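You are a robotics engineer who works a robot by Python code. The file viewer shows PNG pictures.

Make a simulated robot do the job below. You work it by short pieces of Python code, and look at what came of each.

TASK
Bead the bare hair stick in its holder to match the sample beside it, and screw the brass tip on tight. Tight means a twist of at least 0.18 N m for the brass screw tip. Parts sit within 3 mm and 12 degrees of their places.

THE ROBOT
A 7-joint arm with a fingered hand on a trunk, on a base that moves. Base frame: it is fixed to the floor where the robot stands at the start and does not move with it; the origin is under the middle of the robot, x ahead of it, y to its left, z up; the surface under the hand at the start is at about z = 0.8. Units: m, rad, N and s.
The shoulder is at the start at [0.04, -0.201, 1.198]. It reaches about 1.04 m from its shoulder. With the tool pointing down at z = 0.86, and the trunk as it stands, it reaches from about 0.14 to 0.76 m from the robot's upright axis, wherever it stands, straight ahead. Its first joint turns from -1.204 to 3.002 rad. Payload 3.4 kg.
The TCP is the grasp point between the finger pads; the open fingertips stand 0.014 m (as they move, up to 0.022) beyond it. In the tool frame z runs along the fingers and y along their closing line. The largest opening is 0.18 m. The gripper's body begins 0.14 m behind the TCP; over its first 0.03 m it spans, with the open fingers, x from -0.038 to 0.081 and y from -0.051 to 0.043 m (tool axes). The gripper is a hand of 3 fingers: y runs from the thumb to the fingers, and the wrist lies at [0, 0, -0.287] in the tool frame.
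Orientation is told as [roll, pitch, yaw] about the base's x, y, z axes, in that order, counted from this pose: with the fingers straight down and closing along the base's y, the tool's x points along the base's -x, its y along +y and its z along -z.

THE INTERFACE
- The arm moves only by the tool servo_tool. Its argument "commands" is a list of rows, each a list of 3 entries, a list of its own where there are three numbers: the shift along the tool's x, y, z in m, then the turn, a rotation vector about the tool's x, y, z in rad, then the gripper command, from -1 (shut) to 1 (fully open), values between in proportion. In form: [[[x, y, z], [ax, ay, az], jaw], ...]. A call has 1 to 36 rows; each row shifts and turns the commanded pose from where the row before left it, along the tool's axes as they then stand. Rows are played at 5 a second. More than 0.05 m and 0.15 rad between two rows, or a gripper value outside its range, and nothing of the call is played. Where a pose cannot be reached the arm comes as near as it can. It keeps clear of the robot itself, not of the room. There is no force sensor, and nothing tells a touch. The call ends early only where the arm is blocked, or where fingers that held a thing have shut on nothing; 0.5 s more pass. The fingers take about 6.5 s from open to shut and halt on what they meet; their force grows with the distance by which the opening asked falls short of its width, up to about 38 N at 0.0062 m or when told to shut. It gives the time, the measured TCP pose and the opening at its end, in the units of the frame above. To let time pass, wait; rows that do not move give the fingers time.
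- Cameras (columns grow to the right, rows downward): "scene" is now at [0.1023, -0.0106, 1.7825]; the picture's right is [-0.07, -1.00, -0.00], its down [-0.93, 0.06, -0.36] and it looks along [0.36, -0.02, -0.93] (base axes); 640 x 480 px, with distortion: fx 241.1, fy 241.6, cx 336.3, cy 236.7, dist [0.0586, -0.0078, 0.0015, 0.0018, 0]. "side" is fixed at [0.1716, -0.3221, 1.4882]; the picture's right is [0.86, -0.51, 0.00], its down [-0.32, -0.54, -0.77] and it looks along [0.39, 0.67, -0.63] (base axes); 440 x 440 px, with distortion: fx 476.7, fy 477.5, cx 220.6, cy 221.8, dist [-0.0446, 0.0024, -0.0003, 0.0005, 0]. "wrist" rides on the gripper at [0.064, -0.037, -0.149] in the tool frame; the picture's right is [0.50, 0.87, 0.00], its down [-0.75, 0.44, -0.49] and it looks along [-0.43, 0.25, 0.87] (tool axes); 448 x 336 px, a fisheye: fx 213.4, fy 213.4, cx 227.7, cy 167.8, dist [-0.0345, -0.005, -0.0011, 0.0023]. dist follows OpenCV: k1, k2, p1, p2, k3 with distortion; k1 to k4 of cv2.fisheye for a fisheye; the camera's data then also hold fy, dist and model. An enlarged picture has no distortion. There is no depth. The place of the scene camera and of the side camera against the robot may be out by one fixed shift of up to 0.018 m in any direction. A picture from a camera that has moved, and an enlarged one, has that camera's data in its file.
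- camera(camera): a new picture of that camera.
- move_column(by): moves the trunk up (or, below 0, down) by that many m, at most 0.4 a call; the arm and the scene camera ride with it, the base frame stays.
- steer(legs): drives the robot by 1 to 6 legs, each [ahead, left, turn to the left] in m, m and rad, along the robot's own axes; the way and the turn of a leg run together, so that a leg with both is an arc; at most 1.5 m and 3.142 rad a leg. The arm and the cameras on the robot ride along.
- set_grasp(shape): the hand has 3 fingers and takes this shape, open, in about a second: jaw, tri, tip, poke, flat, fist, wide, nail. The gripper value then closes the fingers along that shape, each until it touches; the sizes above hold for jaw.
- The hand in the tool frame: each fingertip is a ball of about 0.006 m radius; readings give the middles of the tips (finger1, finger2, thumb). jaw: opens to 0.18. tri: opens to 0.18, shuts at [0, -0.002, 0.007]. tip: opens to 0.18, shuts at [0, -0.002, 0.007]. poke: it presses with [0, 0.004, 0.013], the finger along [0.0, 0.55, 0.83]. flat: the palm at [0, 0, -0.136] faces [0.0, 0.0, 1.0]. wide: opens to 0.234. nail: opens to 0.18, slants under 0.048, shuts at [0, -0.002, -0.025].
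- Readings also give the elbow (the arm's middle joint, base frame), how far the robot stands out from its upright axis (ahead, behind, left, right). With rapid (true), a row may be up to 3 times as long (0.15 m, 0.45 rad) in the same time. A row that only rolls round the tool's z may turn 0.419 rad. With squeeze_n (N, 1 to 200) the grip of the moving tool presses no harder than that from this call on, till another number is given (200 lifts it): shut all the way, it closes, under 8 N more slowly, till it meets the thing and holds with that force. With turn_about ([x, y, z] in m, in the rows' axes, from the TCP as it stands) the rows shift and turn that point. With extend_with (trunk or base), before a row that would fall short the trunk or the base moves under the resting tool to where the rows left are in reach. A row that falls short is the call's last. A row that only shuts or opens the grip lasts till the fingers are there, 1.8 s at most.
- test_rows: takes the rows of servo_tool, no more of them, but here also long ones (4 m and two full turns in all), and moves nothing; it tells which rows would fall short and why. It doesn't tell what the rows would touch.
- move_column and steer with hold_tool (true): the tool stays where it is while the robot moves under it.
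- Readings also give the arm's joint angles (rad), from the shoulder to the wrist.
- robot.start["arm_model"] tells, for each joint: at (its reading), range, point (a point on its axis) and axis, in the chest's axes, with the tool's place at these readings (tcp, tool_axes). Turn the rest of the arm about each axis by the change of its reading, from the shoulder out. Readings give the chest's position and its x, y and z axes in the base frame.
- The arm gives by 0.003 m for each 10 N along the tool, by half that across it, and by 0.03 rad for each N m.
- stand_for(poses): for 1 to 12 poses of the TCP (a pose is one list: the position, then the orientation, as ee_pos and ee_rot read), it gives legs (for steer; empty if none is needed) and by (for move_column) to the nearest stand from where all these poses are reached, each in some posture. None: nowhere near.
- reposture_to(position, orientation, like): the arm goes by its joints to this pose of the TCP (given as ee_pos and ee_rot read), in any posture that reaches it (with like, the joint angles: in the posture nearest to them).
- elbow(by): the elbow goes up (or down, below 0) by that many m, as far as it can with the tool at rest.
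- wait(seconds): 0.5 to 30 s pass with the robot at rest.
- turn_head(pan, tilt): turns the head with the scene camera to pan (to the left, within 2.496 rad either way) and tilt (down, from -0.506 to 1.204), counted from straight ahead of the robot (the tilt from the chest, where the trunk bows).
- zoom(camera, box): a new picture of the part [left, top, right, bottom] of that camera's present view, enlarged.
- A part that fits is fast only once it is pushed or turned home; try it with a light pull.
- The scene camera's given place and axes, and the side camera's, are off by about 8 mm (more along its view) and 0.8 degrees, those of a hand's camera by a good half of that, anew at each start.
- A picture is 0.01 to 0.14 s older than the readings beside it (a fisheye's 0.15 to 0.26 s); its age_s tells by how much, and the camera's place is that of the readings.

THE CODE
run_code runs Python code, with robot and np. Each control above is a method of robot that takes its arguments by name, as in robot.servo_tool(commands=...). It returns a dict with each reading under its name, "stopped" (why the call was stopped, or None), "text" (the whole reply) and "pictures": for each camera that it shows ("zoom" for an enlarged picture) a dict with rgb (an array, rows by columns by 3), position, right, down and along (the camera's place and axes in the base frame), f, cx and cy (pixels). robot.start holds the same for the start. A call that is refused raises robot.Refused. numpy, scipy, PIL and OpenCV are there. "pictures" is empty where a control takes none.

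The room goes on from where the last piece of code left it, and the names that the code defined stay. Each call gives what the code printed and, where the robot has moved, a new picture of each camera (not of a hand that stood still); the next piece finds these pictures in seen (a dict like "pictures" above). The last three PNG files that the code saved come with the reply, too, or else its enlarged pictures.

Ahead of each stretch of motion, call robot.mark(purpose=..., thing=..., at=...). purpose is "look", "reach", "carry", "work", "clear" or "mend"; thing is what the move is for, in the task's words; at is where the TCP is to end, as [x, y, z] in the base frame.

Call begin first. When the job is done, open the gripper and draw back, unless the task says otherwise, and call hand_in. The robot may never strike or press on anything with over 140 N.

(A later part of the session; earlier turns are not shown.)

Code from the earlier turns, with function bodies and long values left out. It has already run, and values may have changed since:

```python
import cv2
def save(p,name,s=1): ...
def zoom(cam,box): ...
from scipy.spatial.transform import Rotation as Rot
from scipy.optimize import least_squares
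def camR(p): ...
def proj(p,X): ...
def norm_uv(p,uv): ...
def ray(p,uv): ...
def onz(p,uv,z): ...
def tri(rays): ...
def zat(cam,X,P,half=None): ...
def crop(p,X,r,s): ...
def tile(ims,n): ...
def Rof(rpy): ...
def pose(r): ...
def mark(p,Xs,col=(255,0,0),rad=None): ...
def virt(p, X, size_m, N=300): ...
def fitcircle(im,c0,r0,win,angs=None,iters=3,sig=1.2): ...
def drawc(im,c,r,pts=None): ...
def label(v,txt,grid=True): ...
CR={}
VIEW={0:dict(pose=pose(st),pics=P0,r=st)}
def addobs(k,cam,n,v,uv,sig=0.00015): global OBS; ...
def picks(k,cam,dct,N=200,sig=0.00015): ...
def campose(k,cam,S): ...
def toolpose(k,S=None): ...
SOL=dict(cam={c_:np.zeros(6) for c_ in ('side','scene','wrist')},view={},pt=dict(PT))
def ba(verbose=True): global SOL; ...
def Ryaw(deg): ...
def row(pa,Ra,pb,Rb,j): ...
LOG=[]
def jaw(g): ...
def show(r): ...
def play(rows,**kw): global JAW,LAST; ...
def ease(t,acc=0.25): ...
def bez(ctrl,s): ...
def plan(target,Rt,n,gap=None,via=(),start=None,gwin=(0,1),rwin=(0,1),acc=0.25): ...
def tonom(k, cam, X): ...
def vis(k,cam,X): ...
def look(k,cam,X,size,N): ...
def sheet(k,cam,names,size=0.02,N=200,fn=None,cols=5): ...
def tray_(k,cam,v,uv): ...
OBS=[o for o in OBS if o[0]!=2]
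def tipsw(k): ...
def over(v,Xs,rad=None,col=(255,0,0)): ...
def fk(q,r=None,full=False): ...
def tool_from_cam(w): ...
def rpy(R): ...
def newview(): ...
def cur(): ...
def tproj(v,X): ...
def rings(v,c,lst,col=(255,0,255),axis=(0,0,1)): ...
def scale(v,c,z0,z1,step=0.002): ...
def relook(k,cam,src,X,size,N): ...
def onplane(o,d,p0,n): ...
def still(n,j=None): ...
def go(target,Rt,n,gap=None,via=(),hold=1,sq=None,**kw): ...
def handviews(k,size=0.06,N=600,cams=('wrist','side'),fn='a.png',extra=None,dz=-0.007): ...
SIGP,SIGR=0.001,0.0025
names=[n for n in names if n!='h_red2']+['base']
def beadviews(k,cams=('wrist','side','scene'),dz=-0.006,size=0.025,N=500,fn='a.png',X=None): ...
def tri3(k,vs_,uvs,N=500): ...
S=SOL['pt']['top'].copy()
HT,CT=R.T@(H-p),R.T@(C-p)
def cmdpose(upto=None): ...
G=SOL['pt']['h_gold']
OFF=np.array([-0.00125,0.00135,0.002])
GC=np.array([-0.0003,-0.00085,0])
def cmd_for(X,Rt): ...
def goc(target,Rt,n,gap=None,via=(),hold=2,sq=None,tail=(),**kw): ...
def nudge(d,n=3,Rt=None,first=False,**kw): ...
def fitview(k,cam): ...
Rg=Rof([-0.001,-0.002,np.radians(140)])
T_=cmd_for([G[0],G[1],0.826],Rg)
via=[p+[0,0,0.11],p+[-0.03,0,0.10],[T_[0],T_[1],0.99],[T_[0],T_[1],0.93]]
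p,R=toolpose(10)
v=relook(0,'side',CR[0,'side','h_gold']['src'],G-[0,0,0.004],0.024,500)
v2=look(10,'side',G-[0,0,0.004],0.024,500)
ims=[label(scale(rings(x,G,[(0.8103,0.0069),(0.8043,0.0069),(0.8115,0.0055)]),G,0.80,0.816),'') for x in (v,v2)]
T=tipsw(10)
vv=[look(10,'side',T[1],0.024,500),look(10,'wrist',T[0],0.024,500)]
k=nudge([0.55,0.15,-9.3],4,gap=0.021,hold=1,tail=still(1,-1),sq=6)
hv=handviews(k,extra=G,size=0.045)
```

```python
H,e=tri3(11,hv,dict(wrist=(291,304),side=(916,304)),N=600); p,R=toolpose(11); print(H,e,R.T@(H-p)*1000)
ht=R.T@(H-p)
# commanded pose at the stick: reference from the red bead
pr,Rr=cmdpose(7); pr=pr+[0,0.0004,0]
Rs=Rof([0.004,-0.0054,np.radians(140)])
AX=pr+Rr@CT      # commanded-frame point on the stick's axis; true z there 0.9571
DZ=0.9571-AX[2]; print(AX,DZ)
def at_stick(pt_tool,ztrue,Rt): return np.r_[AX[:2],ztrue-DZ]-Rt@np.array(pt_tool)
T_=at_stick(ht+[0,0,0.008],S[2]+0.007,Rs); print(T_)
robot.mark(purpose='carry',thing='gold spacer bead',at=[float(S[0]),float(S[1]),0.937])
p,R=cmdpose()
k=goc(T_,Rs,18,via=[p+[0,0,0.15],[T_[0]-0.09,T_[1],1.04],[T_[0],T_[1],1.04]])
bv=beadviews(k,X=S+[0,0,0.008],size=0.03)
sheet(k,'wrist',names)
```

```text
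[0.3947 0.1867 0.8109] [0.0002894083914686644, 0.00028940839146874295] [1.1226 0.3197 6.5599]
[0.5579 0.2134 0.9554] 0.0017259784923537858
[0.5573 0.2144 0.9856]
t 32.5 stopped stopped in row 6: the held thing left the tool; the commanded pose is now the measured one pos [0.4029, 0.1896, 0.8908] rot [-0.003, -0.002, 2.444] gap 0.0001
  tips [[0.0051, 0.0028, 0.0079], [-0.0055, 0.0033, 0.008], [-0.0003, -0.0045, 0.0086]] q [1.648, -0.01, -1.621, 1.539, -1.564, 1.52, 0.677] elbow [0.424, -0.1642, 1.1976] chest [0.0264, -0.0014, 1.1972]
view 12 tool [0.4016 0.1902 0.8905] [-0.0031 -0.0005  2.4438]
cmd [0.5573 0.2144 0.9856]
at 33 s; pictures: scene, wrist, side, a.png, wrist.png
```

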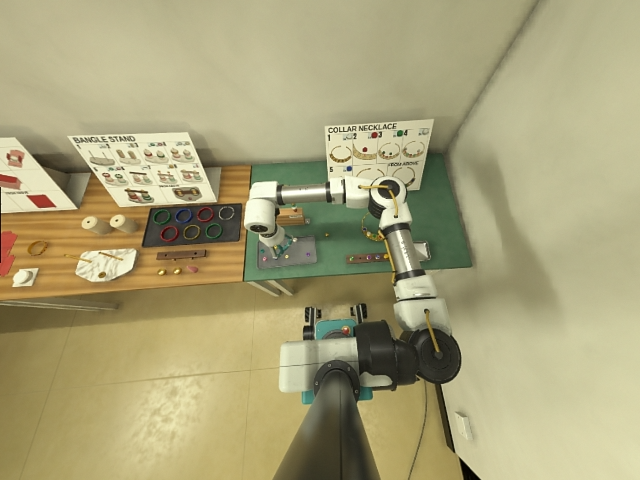

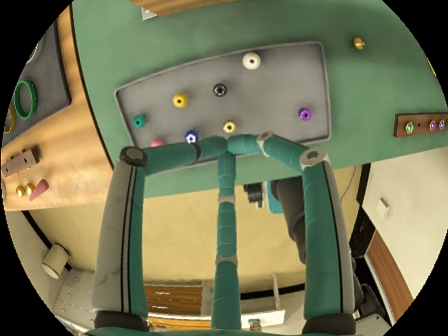

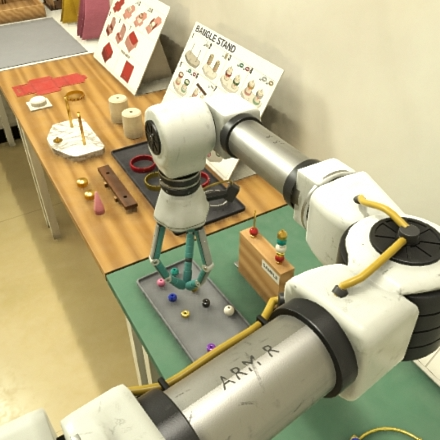

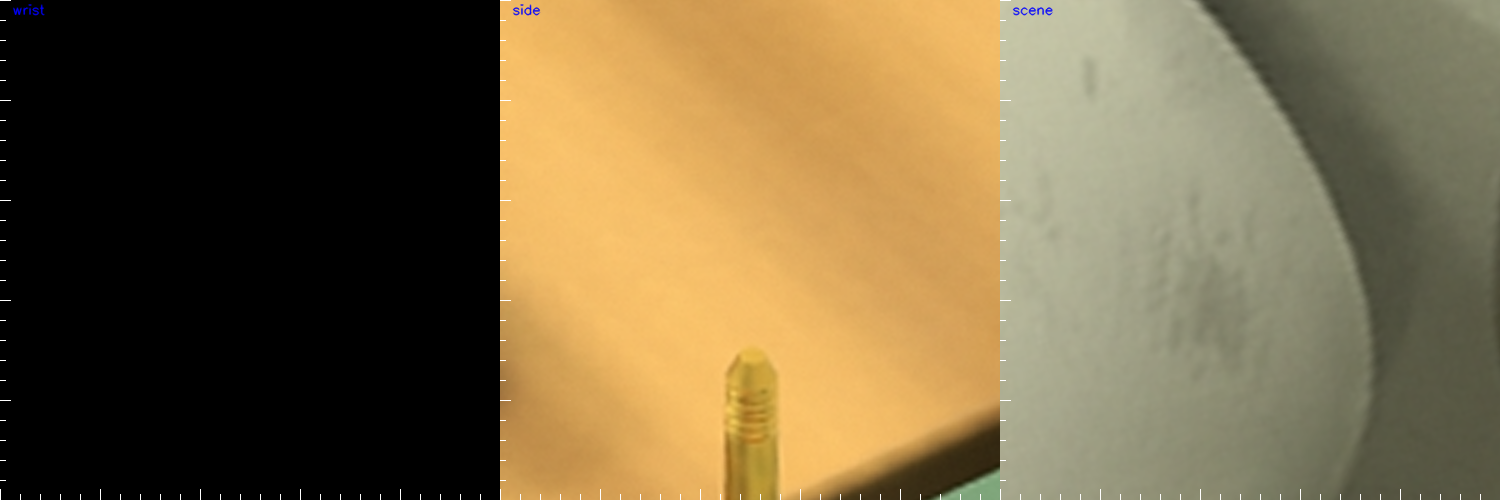

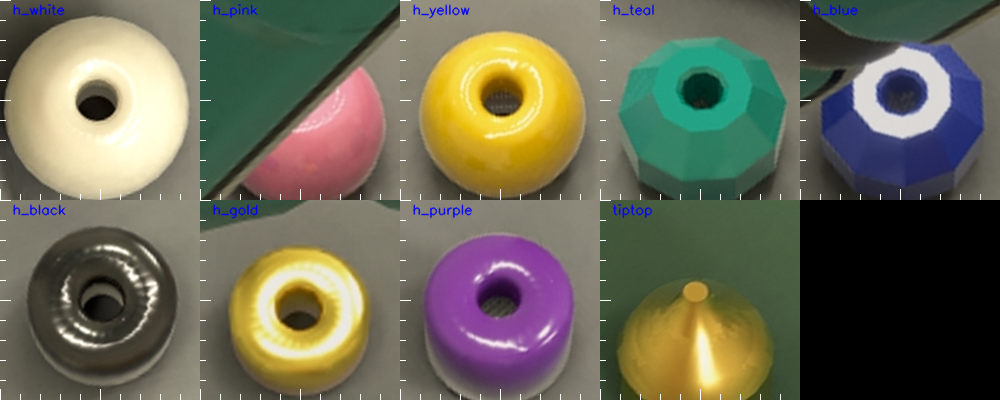

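```python
picks(12,'wrist',dict(h_white=(96,100),h_yellow=(502,95),h_teal=(701,90),h_blue=(902,94),h_black=(102,299),h_purple=(498,298),tiptop=(696,292)))
fitview(12,'wrist'); p12,R12=toolpose(12); print(p12,rpy(R12))
def virt_raw(k,cam,X,size,N):
    p=VIEW[k]['pics'][cam]; Xn=tonom(k,cam,X); o=np.array(p['position'],float); d=Xn-o; D=np.linalg.norm(d); d/=D
    r=np.cross(d,[0,0,1.]); r/=np.linalg.norm(r); dn=np.cross(d,r); f=N*D/size; c0=(N-1)/2
    u,v=np.meshgrid(np.arange(N),np.arange(N)); pts=o+d+((u.ravel()-c0)/f)[:,None]*r+((v.ravel()-c0)/f)[:,None]*dn
    uv=proj(p,pts).astype(np.float32).reshape(N,N,2)
    return dict(position=o,right=r,down=dn,along=d,f=f,cx=c0,cy=c0,rgb=cv2.remap(p['rgb'],uv[...,0],uv[...,1],cv2.INTER_CUBIC),k=k,cam=cam)
for n in ('h_white','h_yellow','h_teal','h_black','h_purple','tiptop'):
    A=virt_raw(10,'wrist',SOL['pt'][n],0.024,240); B=virt_raw(11,'wrist',SOL['pt'][n],0.024,240)
    m=cv2.matchTemplate(B['rgb'],A['rgb'][70:170,70:170],cv2.TM_CCOEFF_NORMED); _,mx,_,loc=cv2.minMaxLoc(m); print(n,mx,np.array(loc)-70)
    addobs(11,'wrist',n,B,np.array(loc)-70+119.5)
fitview(11,'wrist'); p,R=toolpose(11); print(p,rpy(R),(p-toolpose(10)[0])*1000)
H,e=tri3(11,hv,dict(wrist=(291,304),side=(916,304)),N=600); print(H,e,R.T@(H-p)*1000)
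ims=[label(relook(11,c_,hv[c_]['src'],H,0.035,600),c_) for c_ in ('wrist','side')]
ims+=[label(over(look(12,c_,p12-[0,0,0.005],0.045,600),tipsw(12),0.006),c_) for c_ in ('wrist','side')]
save(tile(ims,2),'a.png')
```

```text
fit 12 wrist [-0.1869 -0.0451 -1.4959 -1.1636  1.1702 -0.7637] res [0.8 0.3 0.8 0.3 0.1 1.  0.6]
[0.4014 0.1901 0.889 ] [-0.0015 -0.0007  2.4431]
h_white 0.965319812297821 [-1  5]
h_yellow 0.9682413935661316 [ 2 -6]
h_teal 0.642782986164093 [ 1 -7]
h_black 0.7835569381713867 [ 5 -1]
h_purple 0.9469019174575806 [4 4]
tiptop 0.9639167189598083 [0 5]
fit 11 wrist [-0.0182 -0.5364 -0.1606 -2.1226  0.1799  0.07  ] res [0.5 0.4 0.8 1.4 0.4 0.5]
[0.394  0.1871 0.8173] [-0.0006  0.0004  2.4433] [ 0.6171 -0.0617 -9.085 ]
[0.3947 0.1863 0.8112] [7.04804791627215e-05, 7.048047916259349e-05] [1.065  0.2007 6.1255]
at 33 s; pictures: a.png
```

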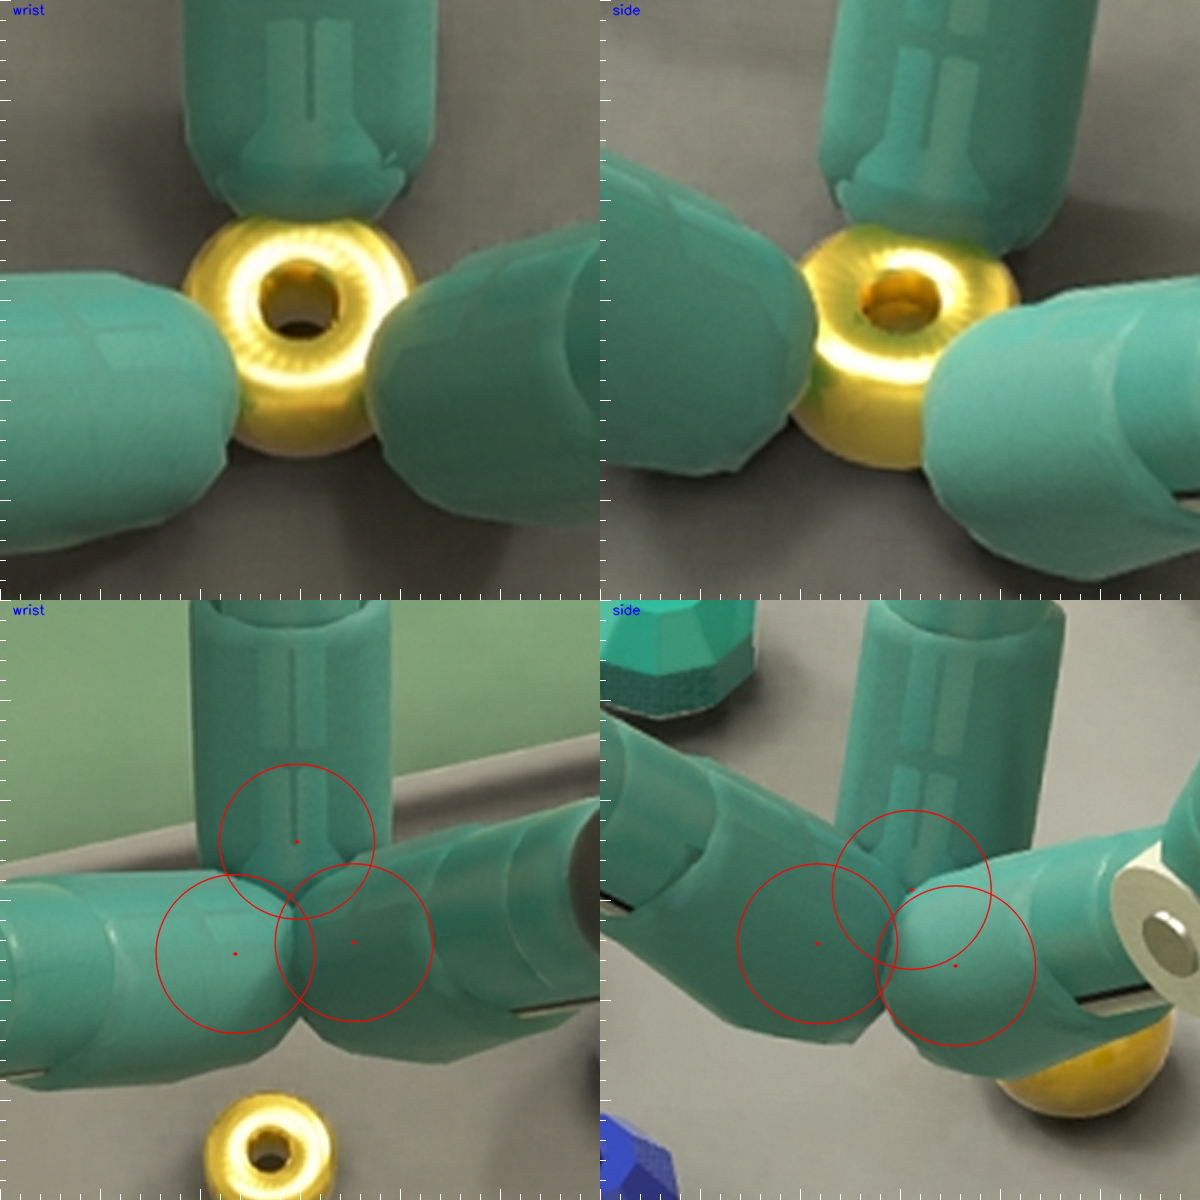

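```python
CMD0=(p12-np.array([-0.0018,0.0011,0.0025]),Rof(rpy(R12)-[0.0006,0.0018,-0.0005])); LOG0=len(LOG)
def cmdpose():
    p,R=CMD0
    for rows,r in LOG[LOG0:]:
        for d,w,j in rows:
            p=p+R@np.array(d); R=R@Rot.from_rotvec(w).as_matrix()
    return p,R
o,d=tray_(12,'wrist',CR[12,'wrist','h_gold'],(98,108)); G=onplane(o,d,np.array([0,0,0.811]),np.array([0,0,1.])); print(G)
robot.mark(purpose='mend',thing='gold spacer bead',at=[float(G[0]),float(G[1]),0.785])
r=robot.set_grasp(shape='nail'); LAST=r; JAW=1.0; show(r)
OFF=np.array([-0.0018,0.0011,0.0025]); GC=np.zeros(3)
k=goc(cmd_for([G[0],G[1],0.848],Rg),Rg,29,gap=0.026,hold=1)
hv=handviews(k,extra=G,size=0.12,dz=0.02)
```

```text
[0.3954 0.1877 0.811 ]
t 33.4 stopped None pos [0.4029, 0.1894, 0.891] rot [-0.003, -0.002, 2.444] gap 0.1774
  tips [[0.0824, 0.0479, 0.0075], [-0.0806, 0.0472, 0.0082], [-0.0008, -0.0942, 0.0084]] q [1.648, -0.01, -1.62, 1.539, -1.564, 1.52, 0.677] elbow [0.424, -0.1642, 1.1976] chest [0.0264, -0.0014, 1.1972]
t 41.3 stopped None pos [0.3973, 0.1873, 0.8502] rot [-0.003, -0.002, 2.444] gap 0.0265
  tips [[0.0161, 0.0098, -0.0254], [-0.016, 0.0097, -0.0251], [-0.0001, -0.0203, -0.0254]] q [1.593, -0.007, -1.669, 1.552, -1.618, 1.471, 0.691] elbow [0.4252, -0.1673, 1.1747] chest [0.0264, -0.0014, 1.1972]
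view 13 tool [0.3955 0.1862 0.8491] [-0.002  -0.0004  2.4439]
cmd [0.3972 0.1866 0.8455]
at 41 s; pictures: scene, wrist, side, a.png
```

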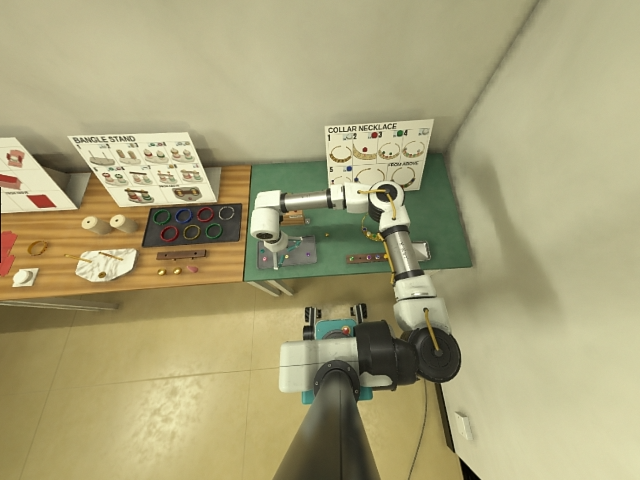

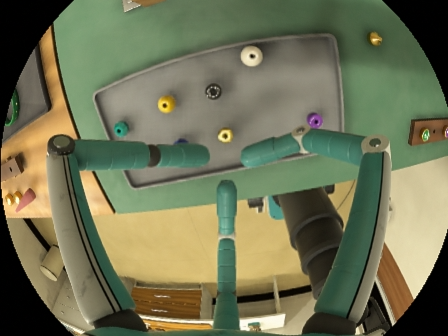

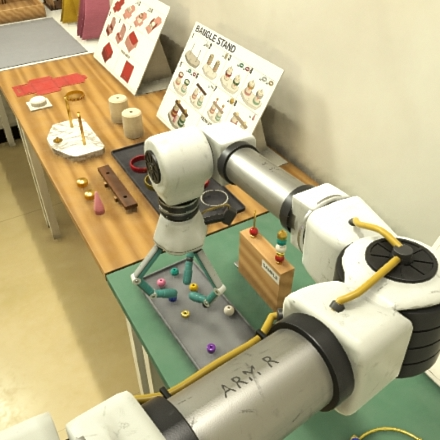

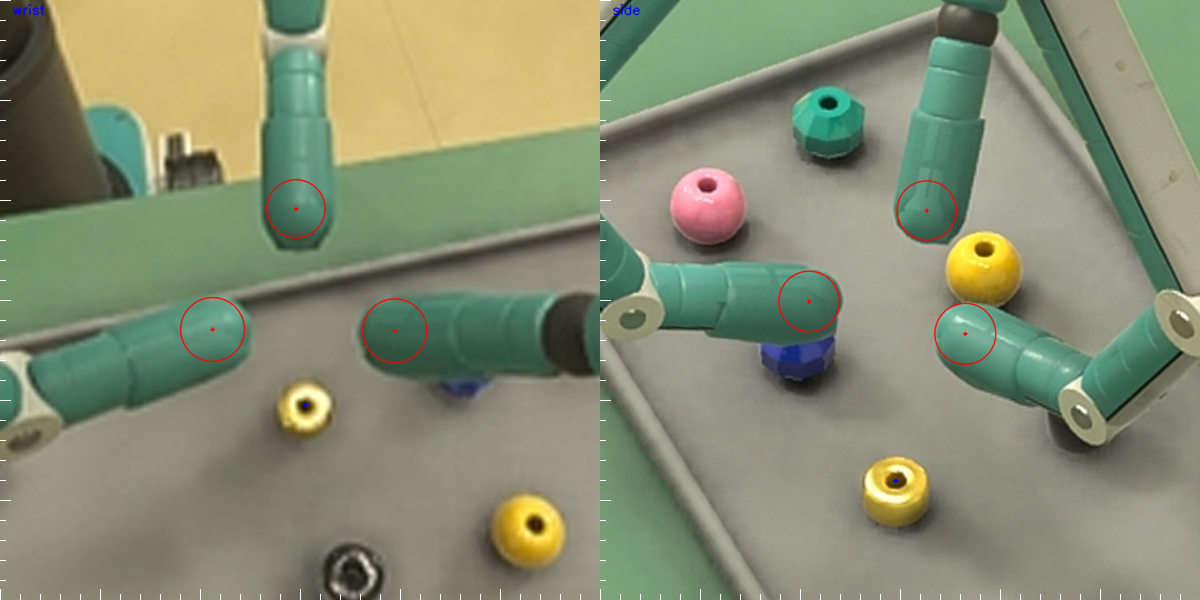

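```python
sheet(13,'wrist',names)
p,R=toolpose(13)
vs=look(13,'side',p+[0,0,0.03],0.15,1200); save(vs,'b.png')
T=tipsw(13)
save(tile([label(over(look(13,c_,T[i],0.04,400),T,0.006),'') for c_ in ('side','wrist') for i in range(3)],3),'c.png')
```

```text
at 41 s; pictures: wrist.png, b.png, c.png
```

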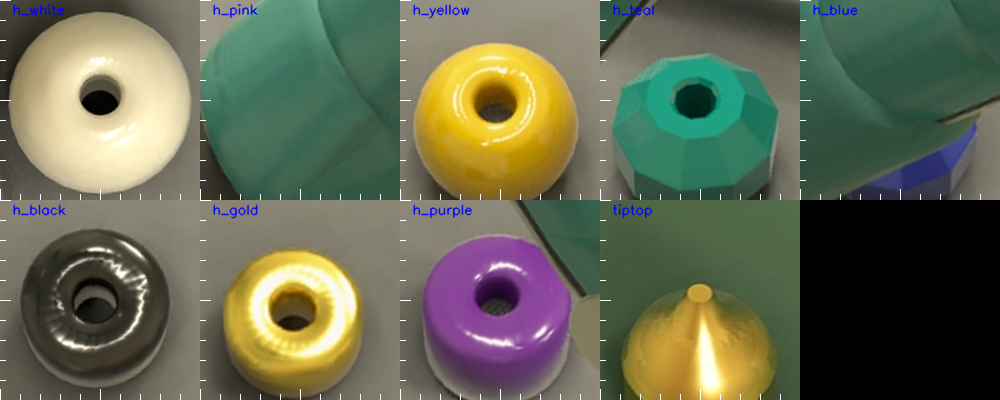

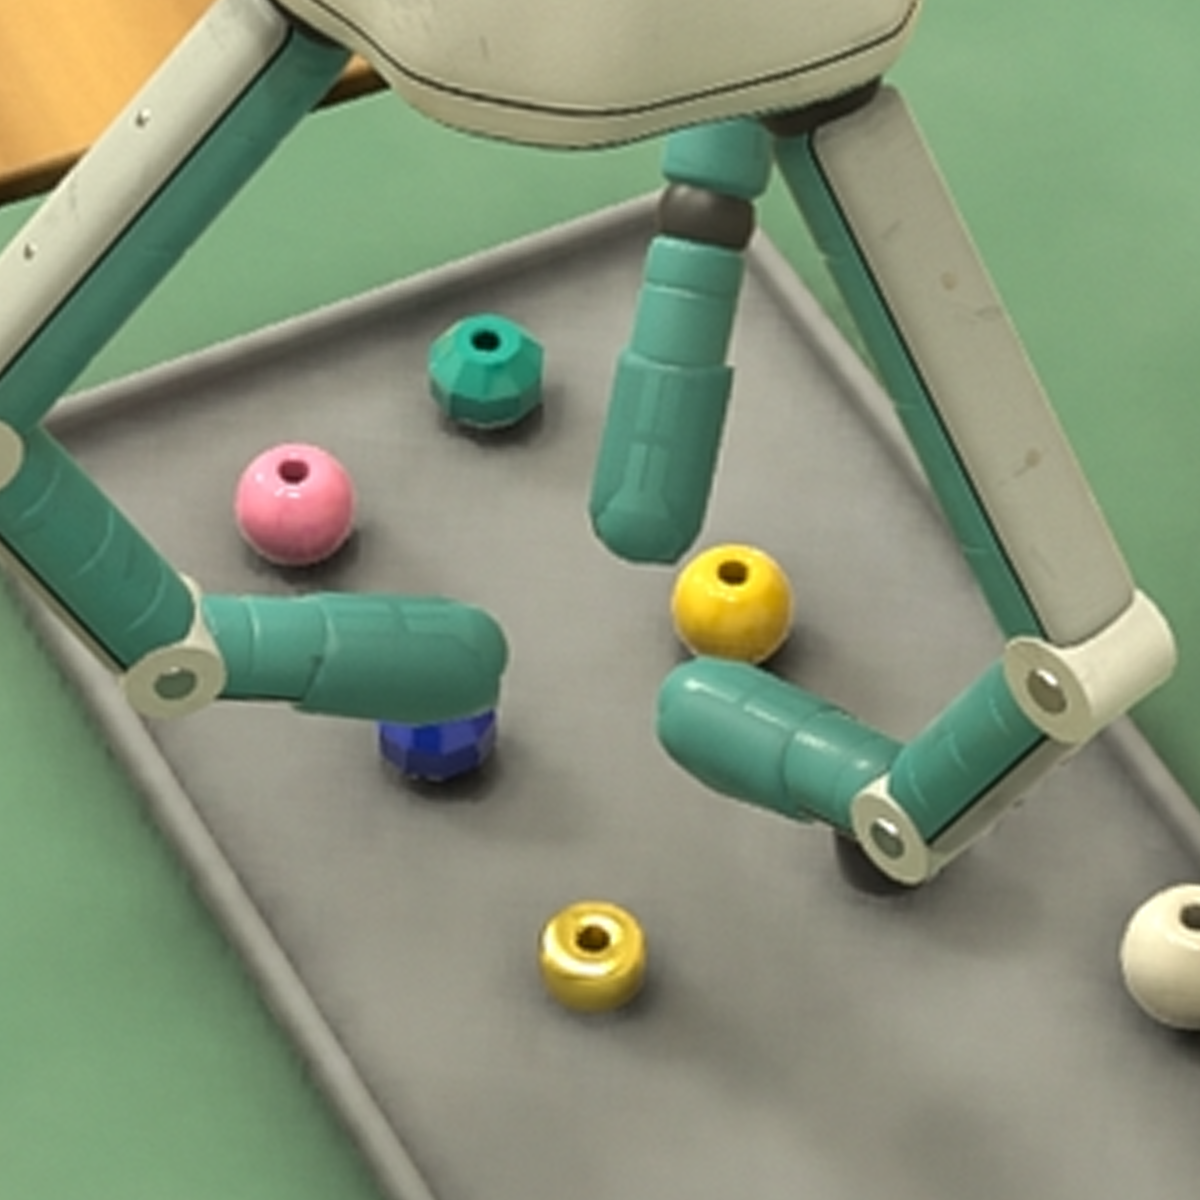

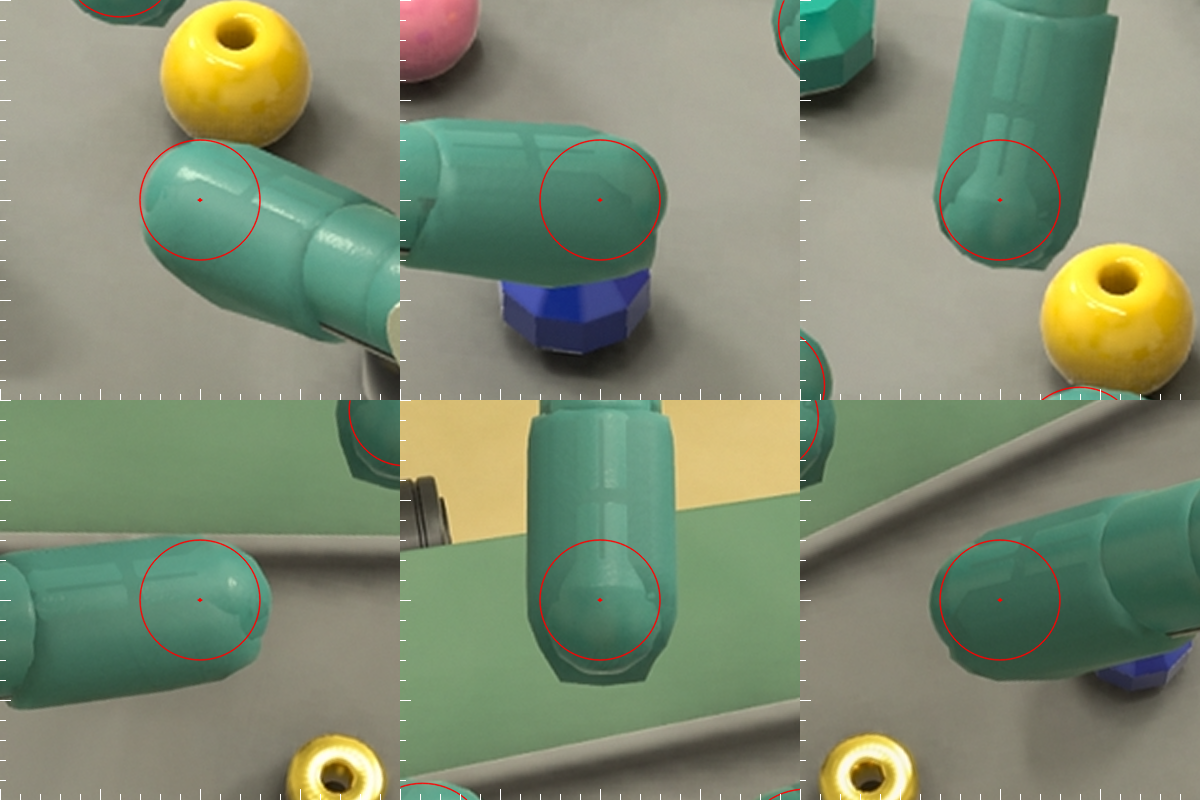

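```python
picks(13,'wrist',dict(h_white=(100,95),h_yellow=(495,102),h_teal=(695,100),h_black=(95,301),h_purple=(497,297),tiptop=(700,293)))
fitview(13,'wrist'); p,R=toolpose(13); print(p,rpy(R),'true-cmd',(p-cmdpose()[0])*1000)
G,e=tri([tray_(13,'wrist',CR[13,'wrist','h_gold'],(93,107)),tray_(13,'side',vs,(592,938))]); print('G',G,e)
for nm,az,uvs in (('f2',150,[(176,683)]),('f1',30,[(887,837),(1045,690)])):
    e=R@np.array([np.cos(np.radians(az)),np.sin(np.radians(az)),0]); n=np.cross(e,R[:,2])
    for uv in uvs:
        o,d=tray_(13,'side',vs,uv); n_=n*np.sign((o-p)@n); X=onplane(o,d,p+n_*0.008,n_); print(nm,'radial',(X-p)@e,'z',(X-p)@R[:,2])
# thumb joint: on its ray, 41 mm from the tip
o,d=tray_(13,'side',vs,(706,214))
for t in np.arange(0.80,0.86,0.005):
    X=R.T@(o+d*t-p); print(round(t,3),X*1000,np.linalg.norm(X-[0,-0.0195,-0.0253])*1000)
X,e=tri([tray_(13,'side',vs,(706,214)),tray_(13,'wrist',VIEW[13]['pics']['wrist'],(152,156))]); print('thumb joint',R.T@(X-p)*1000,e)
X,e=tri([tray_(13,'side',vs,(496,700)),tray_(13,'wrist',hv['wrist'],(280,249))]); print('nail corner',R.T@(X-p)*1000,e)
```

```text
fit 13 wrist [ 0.196   0.4892 -0.2143 -0.017   1.7918 -1.0308] res [0.3 0.7 0.7 0.5 1.3 0.8]
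[0.3957 0.1867 0.8488] [-0.0008 -0.0018  2.4429] true-cmd [-1.484   0.1095  3.34  ]
G [0.3953 0.1878 0.8114] [2.364230410591299e-05, 2.3642304105893453e-05]
f2 radial 0.05539952274835718 z -0.03763269057422187
f1 radial 0.057321159079984106 z -0.03863909392723772
f1 radial 0.07988037960575985 z -0.08303720667686379
0.8 [  8.5073 -16.1306 -83.9333] 59.343029405293926
0.805 [  7.6228 -19.6159 -80.4591] 55.68344421934593
0.81 [  6.7382 -23.1012 -76.9849] 52.24650018193029
0.815 [  5.8536 -26.5865 -73.5106] 49.07899349407923
0.82 [  4.969  -30.0718 -70.0364] 46.23633228883215
0.825 [  4.0845 -33.5571 -66.5622] 43.78183692645538
0.83 [  3.1999 -37.0423 -63.0879] 41.78396900470504
0.835 [  2.3153 -40.5276 -59.6137] 40.31067956407561
0.84 [  1.4307 -44.0129 -56.1394] 39.420828353156374
0.845 [  0.5461 -47.4982 -52.6652] 39.154214705194235
0.85 [ -0.3384 -50.9835 -49.191 ] 39.52345316785818
0.855 [ -1.223  -54.4688 -45.7167] 40.5111610725156
thumb joint [  0.9044 -47.239  -52.5574] [0.00042253620709706594, 0.00042253620709713945]
nail corner [-10.2713   9.9974 -17.9617] [0.0004804623466156264, 0.0004804623466155771]
at 41 s; pictures: none, as the robot has not moved
```

```python
k=nudge([-0.5,0.9,-63.6],10,gap=0.023,first=False)
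hv=handviews(k,extra=G,size=0.06,dz=0.024)
sheet(k,'wrist',names)
```

```text
t 43.8 stopped None pos [0.3969, 0.1869, 0.7859] rot [-0.003, -0.002, 2.444] gap 0.0239
  tips [[0.0159, 0.0092, -0.025], [-0.015, 0.009, -0.0251], [0.0, -0.0177, -0.0256]] q [1.508, -0.019, -1.74, 1.51, -1.696, 1.396, 0.679] elbow [0.4184, -0.1639, 1.1377] chest [0.0263, -0.0014, 1.1972]
view 14 tool [0.395  0.188  0.7853] [-0.0014 -0.0006  2.4447]
cmd [0.3967 0.1875 0.7819]
at 44 s; pictures: scene, wrist, side, a.png, wrist.png
```

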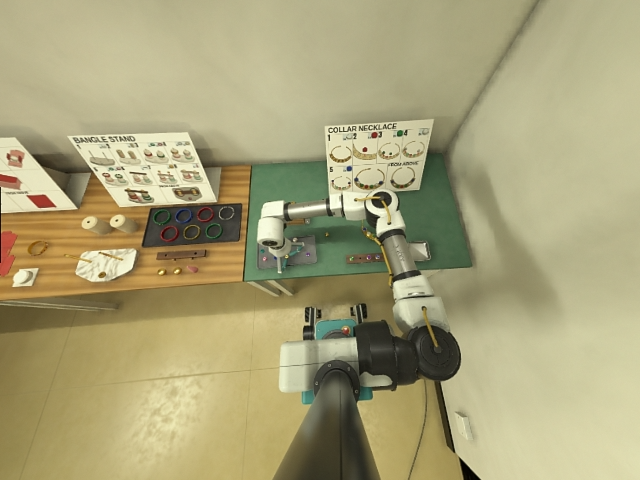

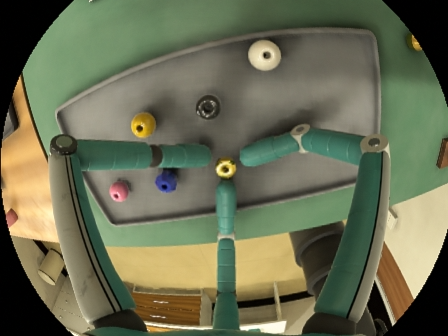

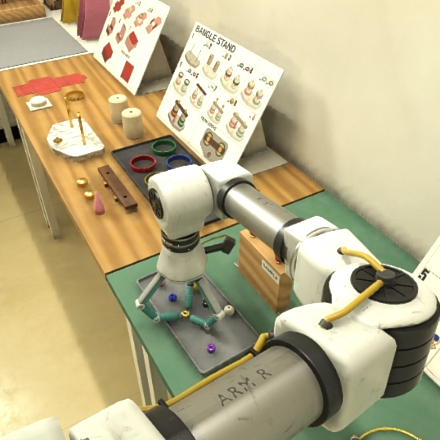

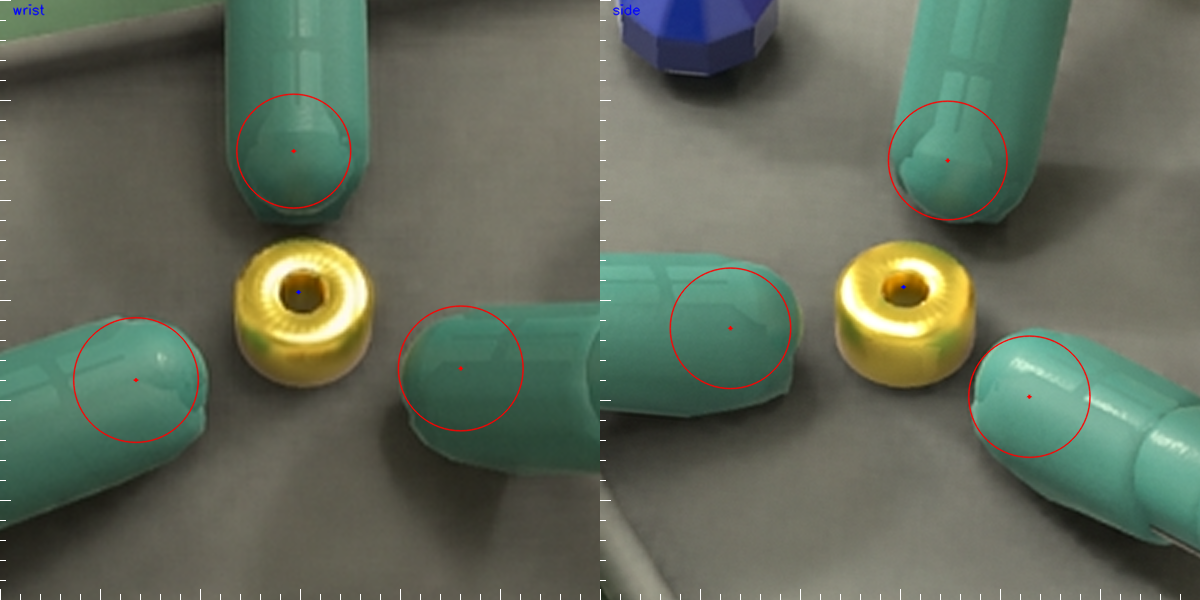

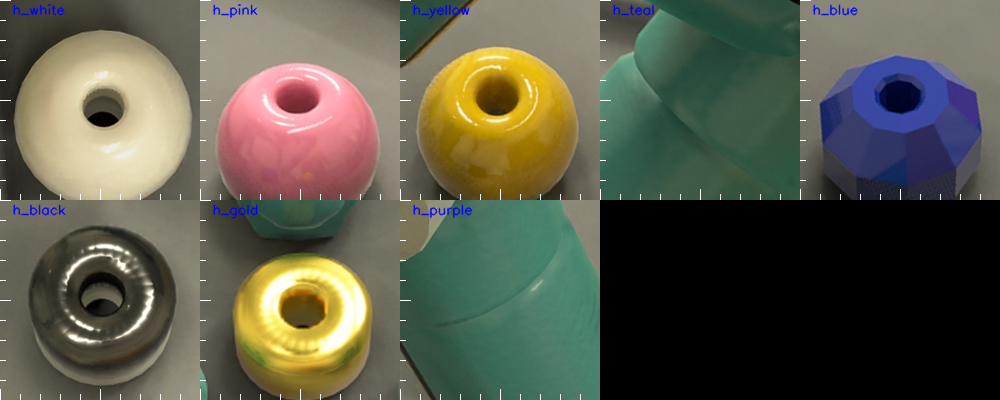

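```python
picks(14,'wrist',dict(h_white=(103,107),h_yellow=(497,95),h_pink=(297,96),h_blue=(900,94),h_black=(102,294)))
fitview(14,'wrist'); p,R=toolpose(14); print(p,rpy(R),'true-cmd',(p-cmdpose()[0])*1000)
k=nudge([0,0,-0.6],1,hold=0,tail=still(1,-1),sq=5)
hv=handviews(k,extra=G,size=0.04,dz=0.024)
```

```text
fit 14 wrist [ 0.4657 -0.4917  0.2127 -0.1104 -0.8799 -2.0326] res [0.6 0.5 0.3 0.8 0.3]
[0.3955 0.1875 0.7855] [-0.0019  0.0002  2.4427] true-cmd [-1.1995  0.0192  3.5991]
t 45.2 stopped None pos [0.3966, 0.186, 0.7854] rot [-0.003, -0.002, 2.444] gap 0.0114
  tips [[0.0098, 0.006, -0.0248], [-0.0098, 0.006, -0.0251], [-0.0005, -0.011, -0.0263]] q [1.508, -0.019, -1.74, 1.51, -1.696, 1.396, 0.679] elbow [0.4184, -0.1639, 1.1377] chest [0.0262, -0.0014, 1.1972]
view 15 tool [0.3953 0.1868 0.7851] [-0.0026  0.0001  2.4438]
cmd [0.3967 0.1875 0.7813]
at 45 s; pictures: scene, wrist, side, a.png
```

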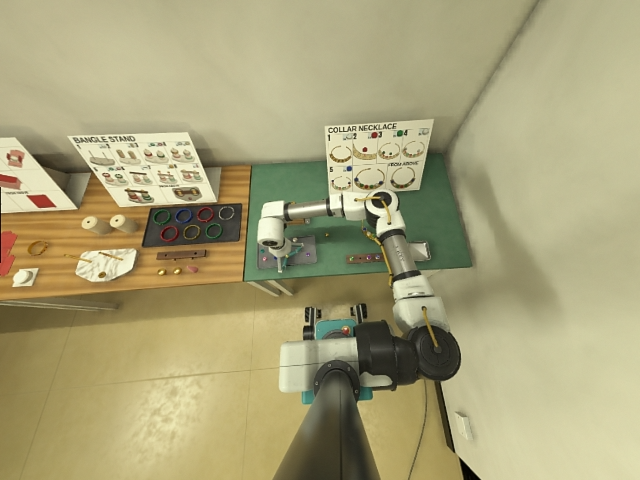

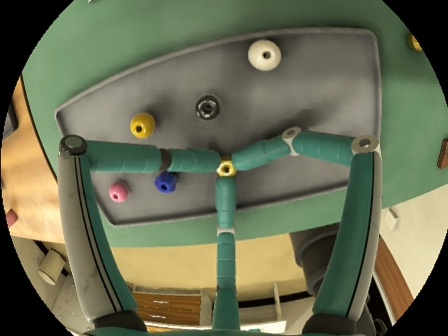

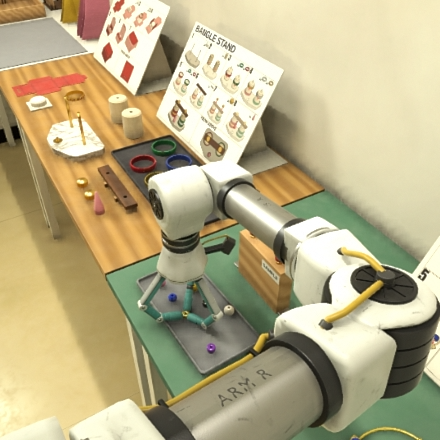

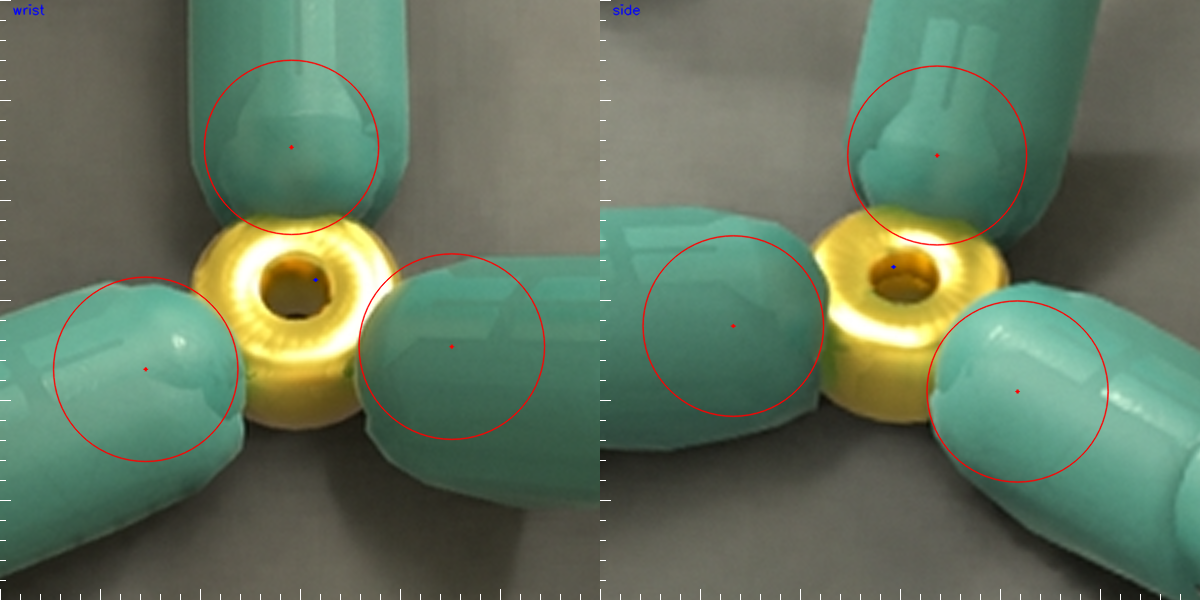

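```python
robot.mark(purpose='carry',thing='gold spacer bead',at=[float(S[0]),float(S[1]),0.905])
k=nudge([0,0,10],4,hold=1)
hv=handviews(k,extra=G,size=0.04,dz=0.024)
```

```text
t 46.4 stopped None pos [0.3955, 0.1882, 0.7941] rot [-0.003, -0.002, 2.444] gap 0.0113
  tips [[0.0098, 0.006, -0.0248], [-0.0098, 0.006, -0.0251], [-0.0005, -0.011, -0.0263]] q [1.52, -0.017, -1.731, 1.518, -1.686, 1.407, 0.684] elbow [0.4211, -0.1631, 1.1402] chest [0.0263, -0.0014, 1.1972]
view 16 tool [0.3962 0.1874 0.7943] [-0.0014 -0.0001  2.4429]
cmd [0.3967 0.1875 0.7913]
at 46 s; pictures: scene, wrist, side, a.png
```

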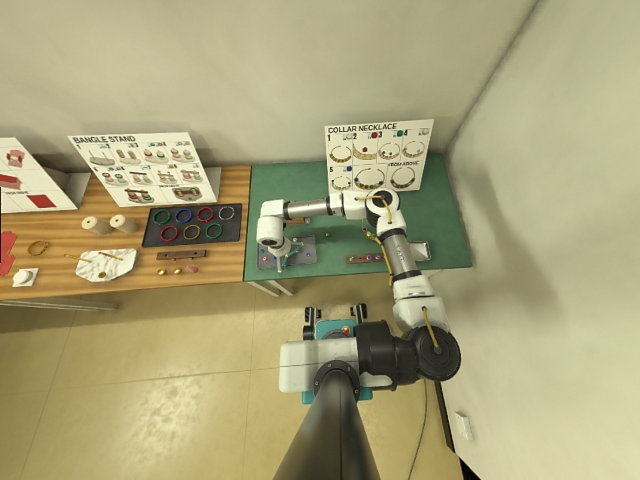

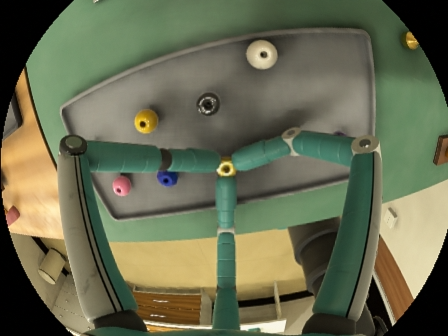

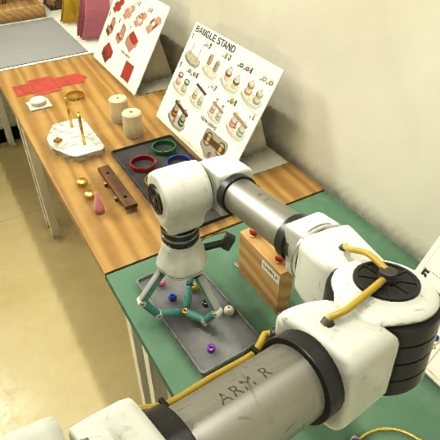

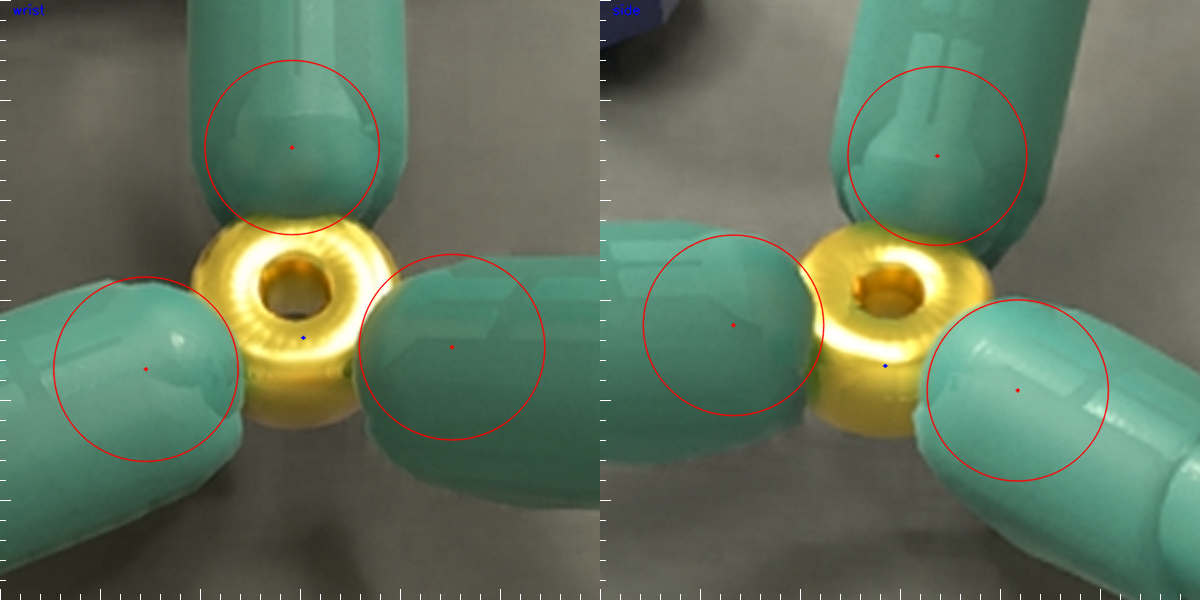

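```python
def intool(k,v,uv,zt):
    p,R=toolpose(k); o,d=tray_(k,'wrist',v,uv); return R.T@(onplane(o,d,p+R[:,2]*zt,R[:,2])-p)
ht=intool(16,hv['wrist'],(295,287),-0.0257); print(ht*1000)
AX=AX+np.array([-0.0004,0.001,-0.00085]); DZ=0.9571-AX[2]
T_=at_stick(ht+[0,0,0.008],S[2]+0.007,Rs); print(T_)
p,R=cmdpose()
via=[p+[0,0,0.17],[T_[0]-0.10,T_[1],1.01],[T_[0],T_[1],1.01]]
print(bez([p,*via,T_],np.linspace(0,1,11)))
k=goc(T_,Rs,20,via=via)
bv=beadviews(k,X=S+[0,0,0.008],size=0.03)
sheet(k,'wrist',names)
```

```text
[  0.1661   0.2062 -25.7   ]
[0.5573 0.2147 0.9525]
[[0.3967 0.1875 0.7913]
 [0.3976 0.1879 0.8238]
 [0.4008 0.1891 0.8561]
 [0.4069 0.1913 0.8879]
 [0.417  0.1944 0.9186]
 [0.4325 0.1986 0.9468]
 [0.4542 0.2034 0.9703]
 [0.482  0.2082 0.9861]
 [0.5137 0.212  0.991 ]
 [0.5439 0.2143 0.9808]
 [0.5573 0.2147 0.9525]]
t 50.8 stopped None pos [0.5568, 0.216, 0.9572] rot [-0.001, -0.002, 2.444] gap 0.0114
  tips [[0.0101, 0.005, -0.026], [-0.0098, 0.006, -0.0251], [-0.0005, -0.011, -0.0263]] q [1.724, -0.147, -1.564, 0.93, -1.504, 1.614, 0.206] elbow [0.4137, -0.1119, 1.2275] chest [0.026, -0.001, 1.1961]
view 17 tool [0.5563 0.2157 0.9565] [-0.0028  0.0015  2.4425]
cmd [0.5573 0.2147 0.9525]
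at 51 s; pictures: scene, wrist, side, a.png, wrist.png
```

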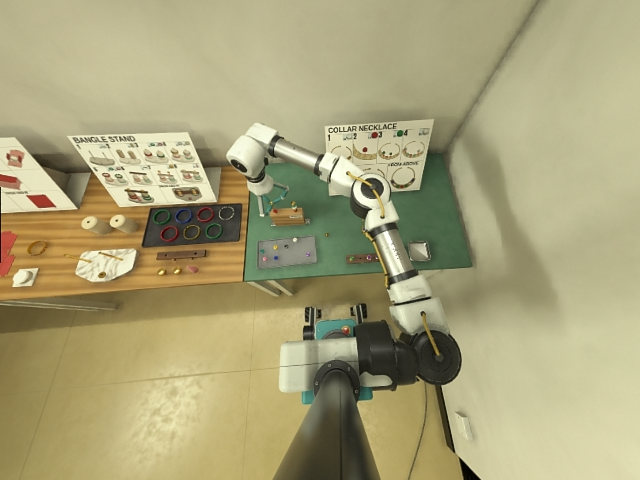

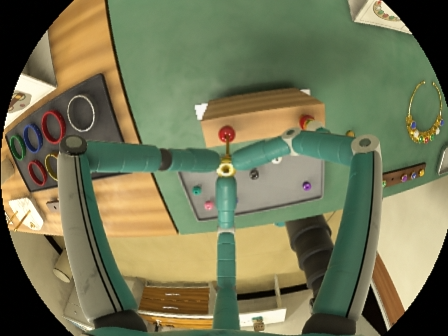

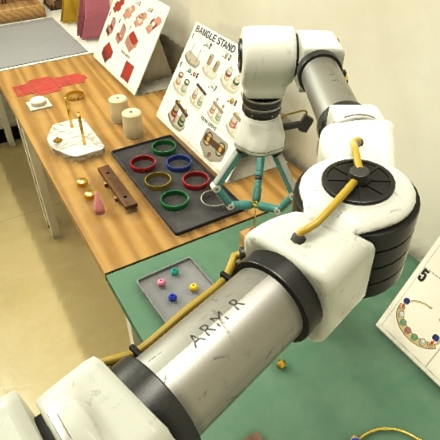

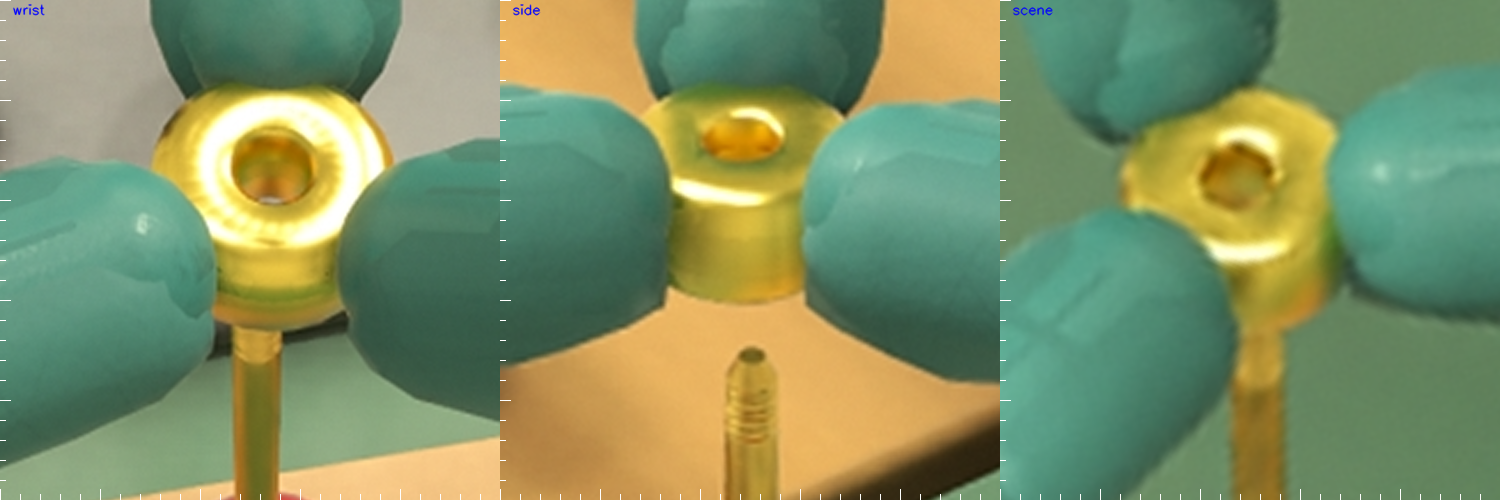

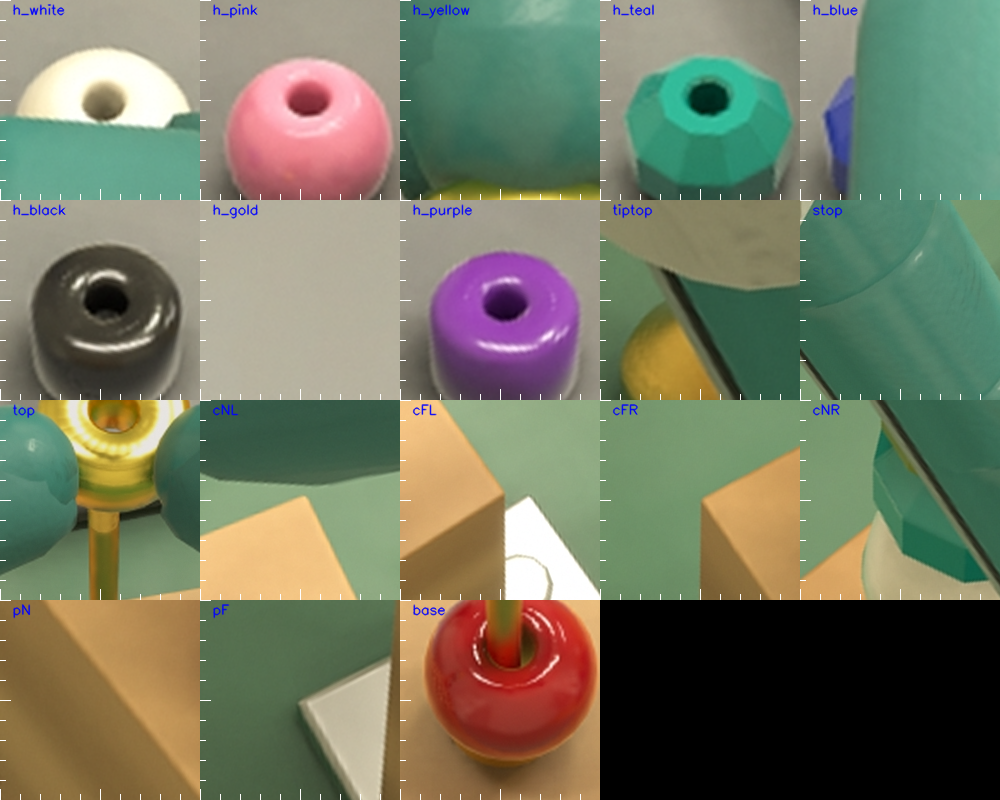

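```python
names=[n for n in names if n not in ('h_gold','base')]
picks(17,'wrist',dict(h_white=(104,101),h_pink=(308,99),h_teal=(708,97),h_black=(106,301),h_purple=(505,303),cNL=(305,495),cFL=(505,495),cFR=(702,500),pF=(298,703)))
fitview(17,'wrist'); p,R=toolpose(17); print(p,rpy(R),'true-cmd',(p-cmdpose()[0])*1000)
H,e=tri3(17,bv,dict(wrist=(273,166),side=(742,135),scene=(1238,176))); print((H-S)*1000,np.array(e)*1000,R.T@(H-p)*1000)
save(tile([label(rings(bv[c_],H,[(H[2]-0.0007,0.007),(H[2]-0.0067,0.007),(H[2],0.0023)]),'') for c_ in bv],3),'a.png')
```

```text
fit 17 wrist [ 0.0123 -0.5018 -0.8712 -0.7813  3.1844  0.6264] res [0.7 0.3 0.4 0.1 0.5 0.3 0.1 0.3 0.5]
[0.5564 0.2152 0.9556] [-0.0002 -0.0004  2.4431] true-cmd [-0.9865  0.562   3.1668]
[-0.1299  0.7587 16.1552] [0.1817 0.08   0.1746] [  0.338    0.0953 -26.264 ]
at 51 s; pictures: a.png
```

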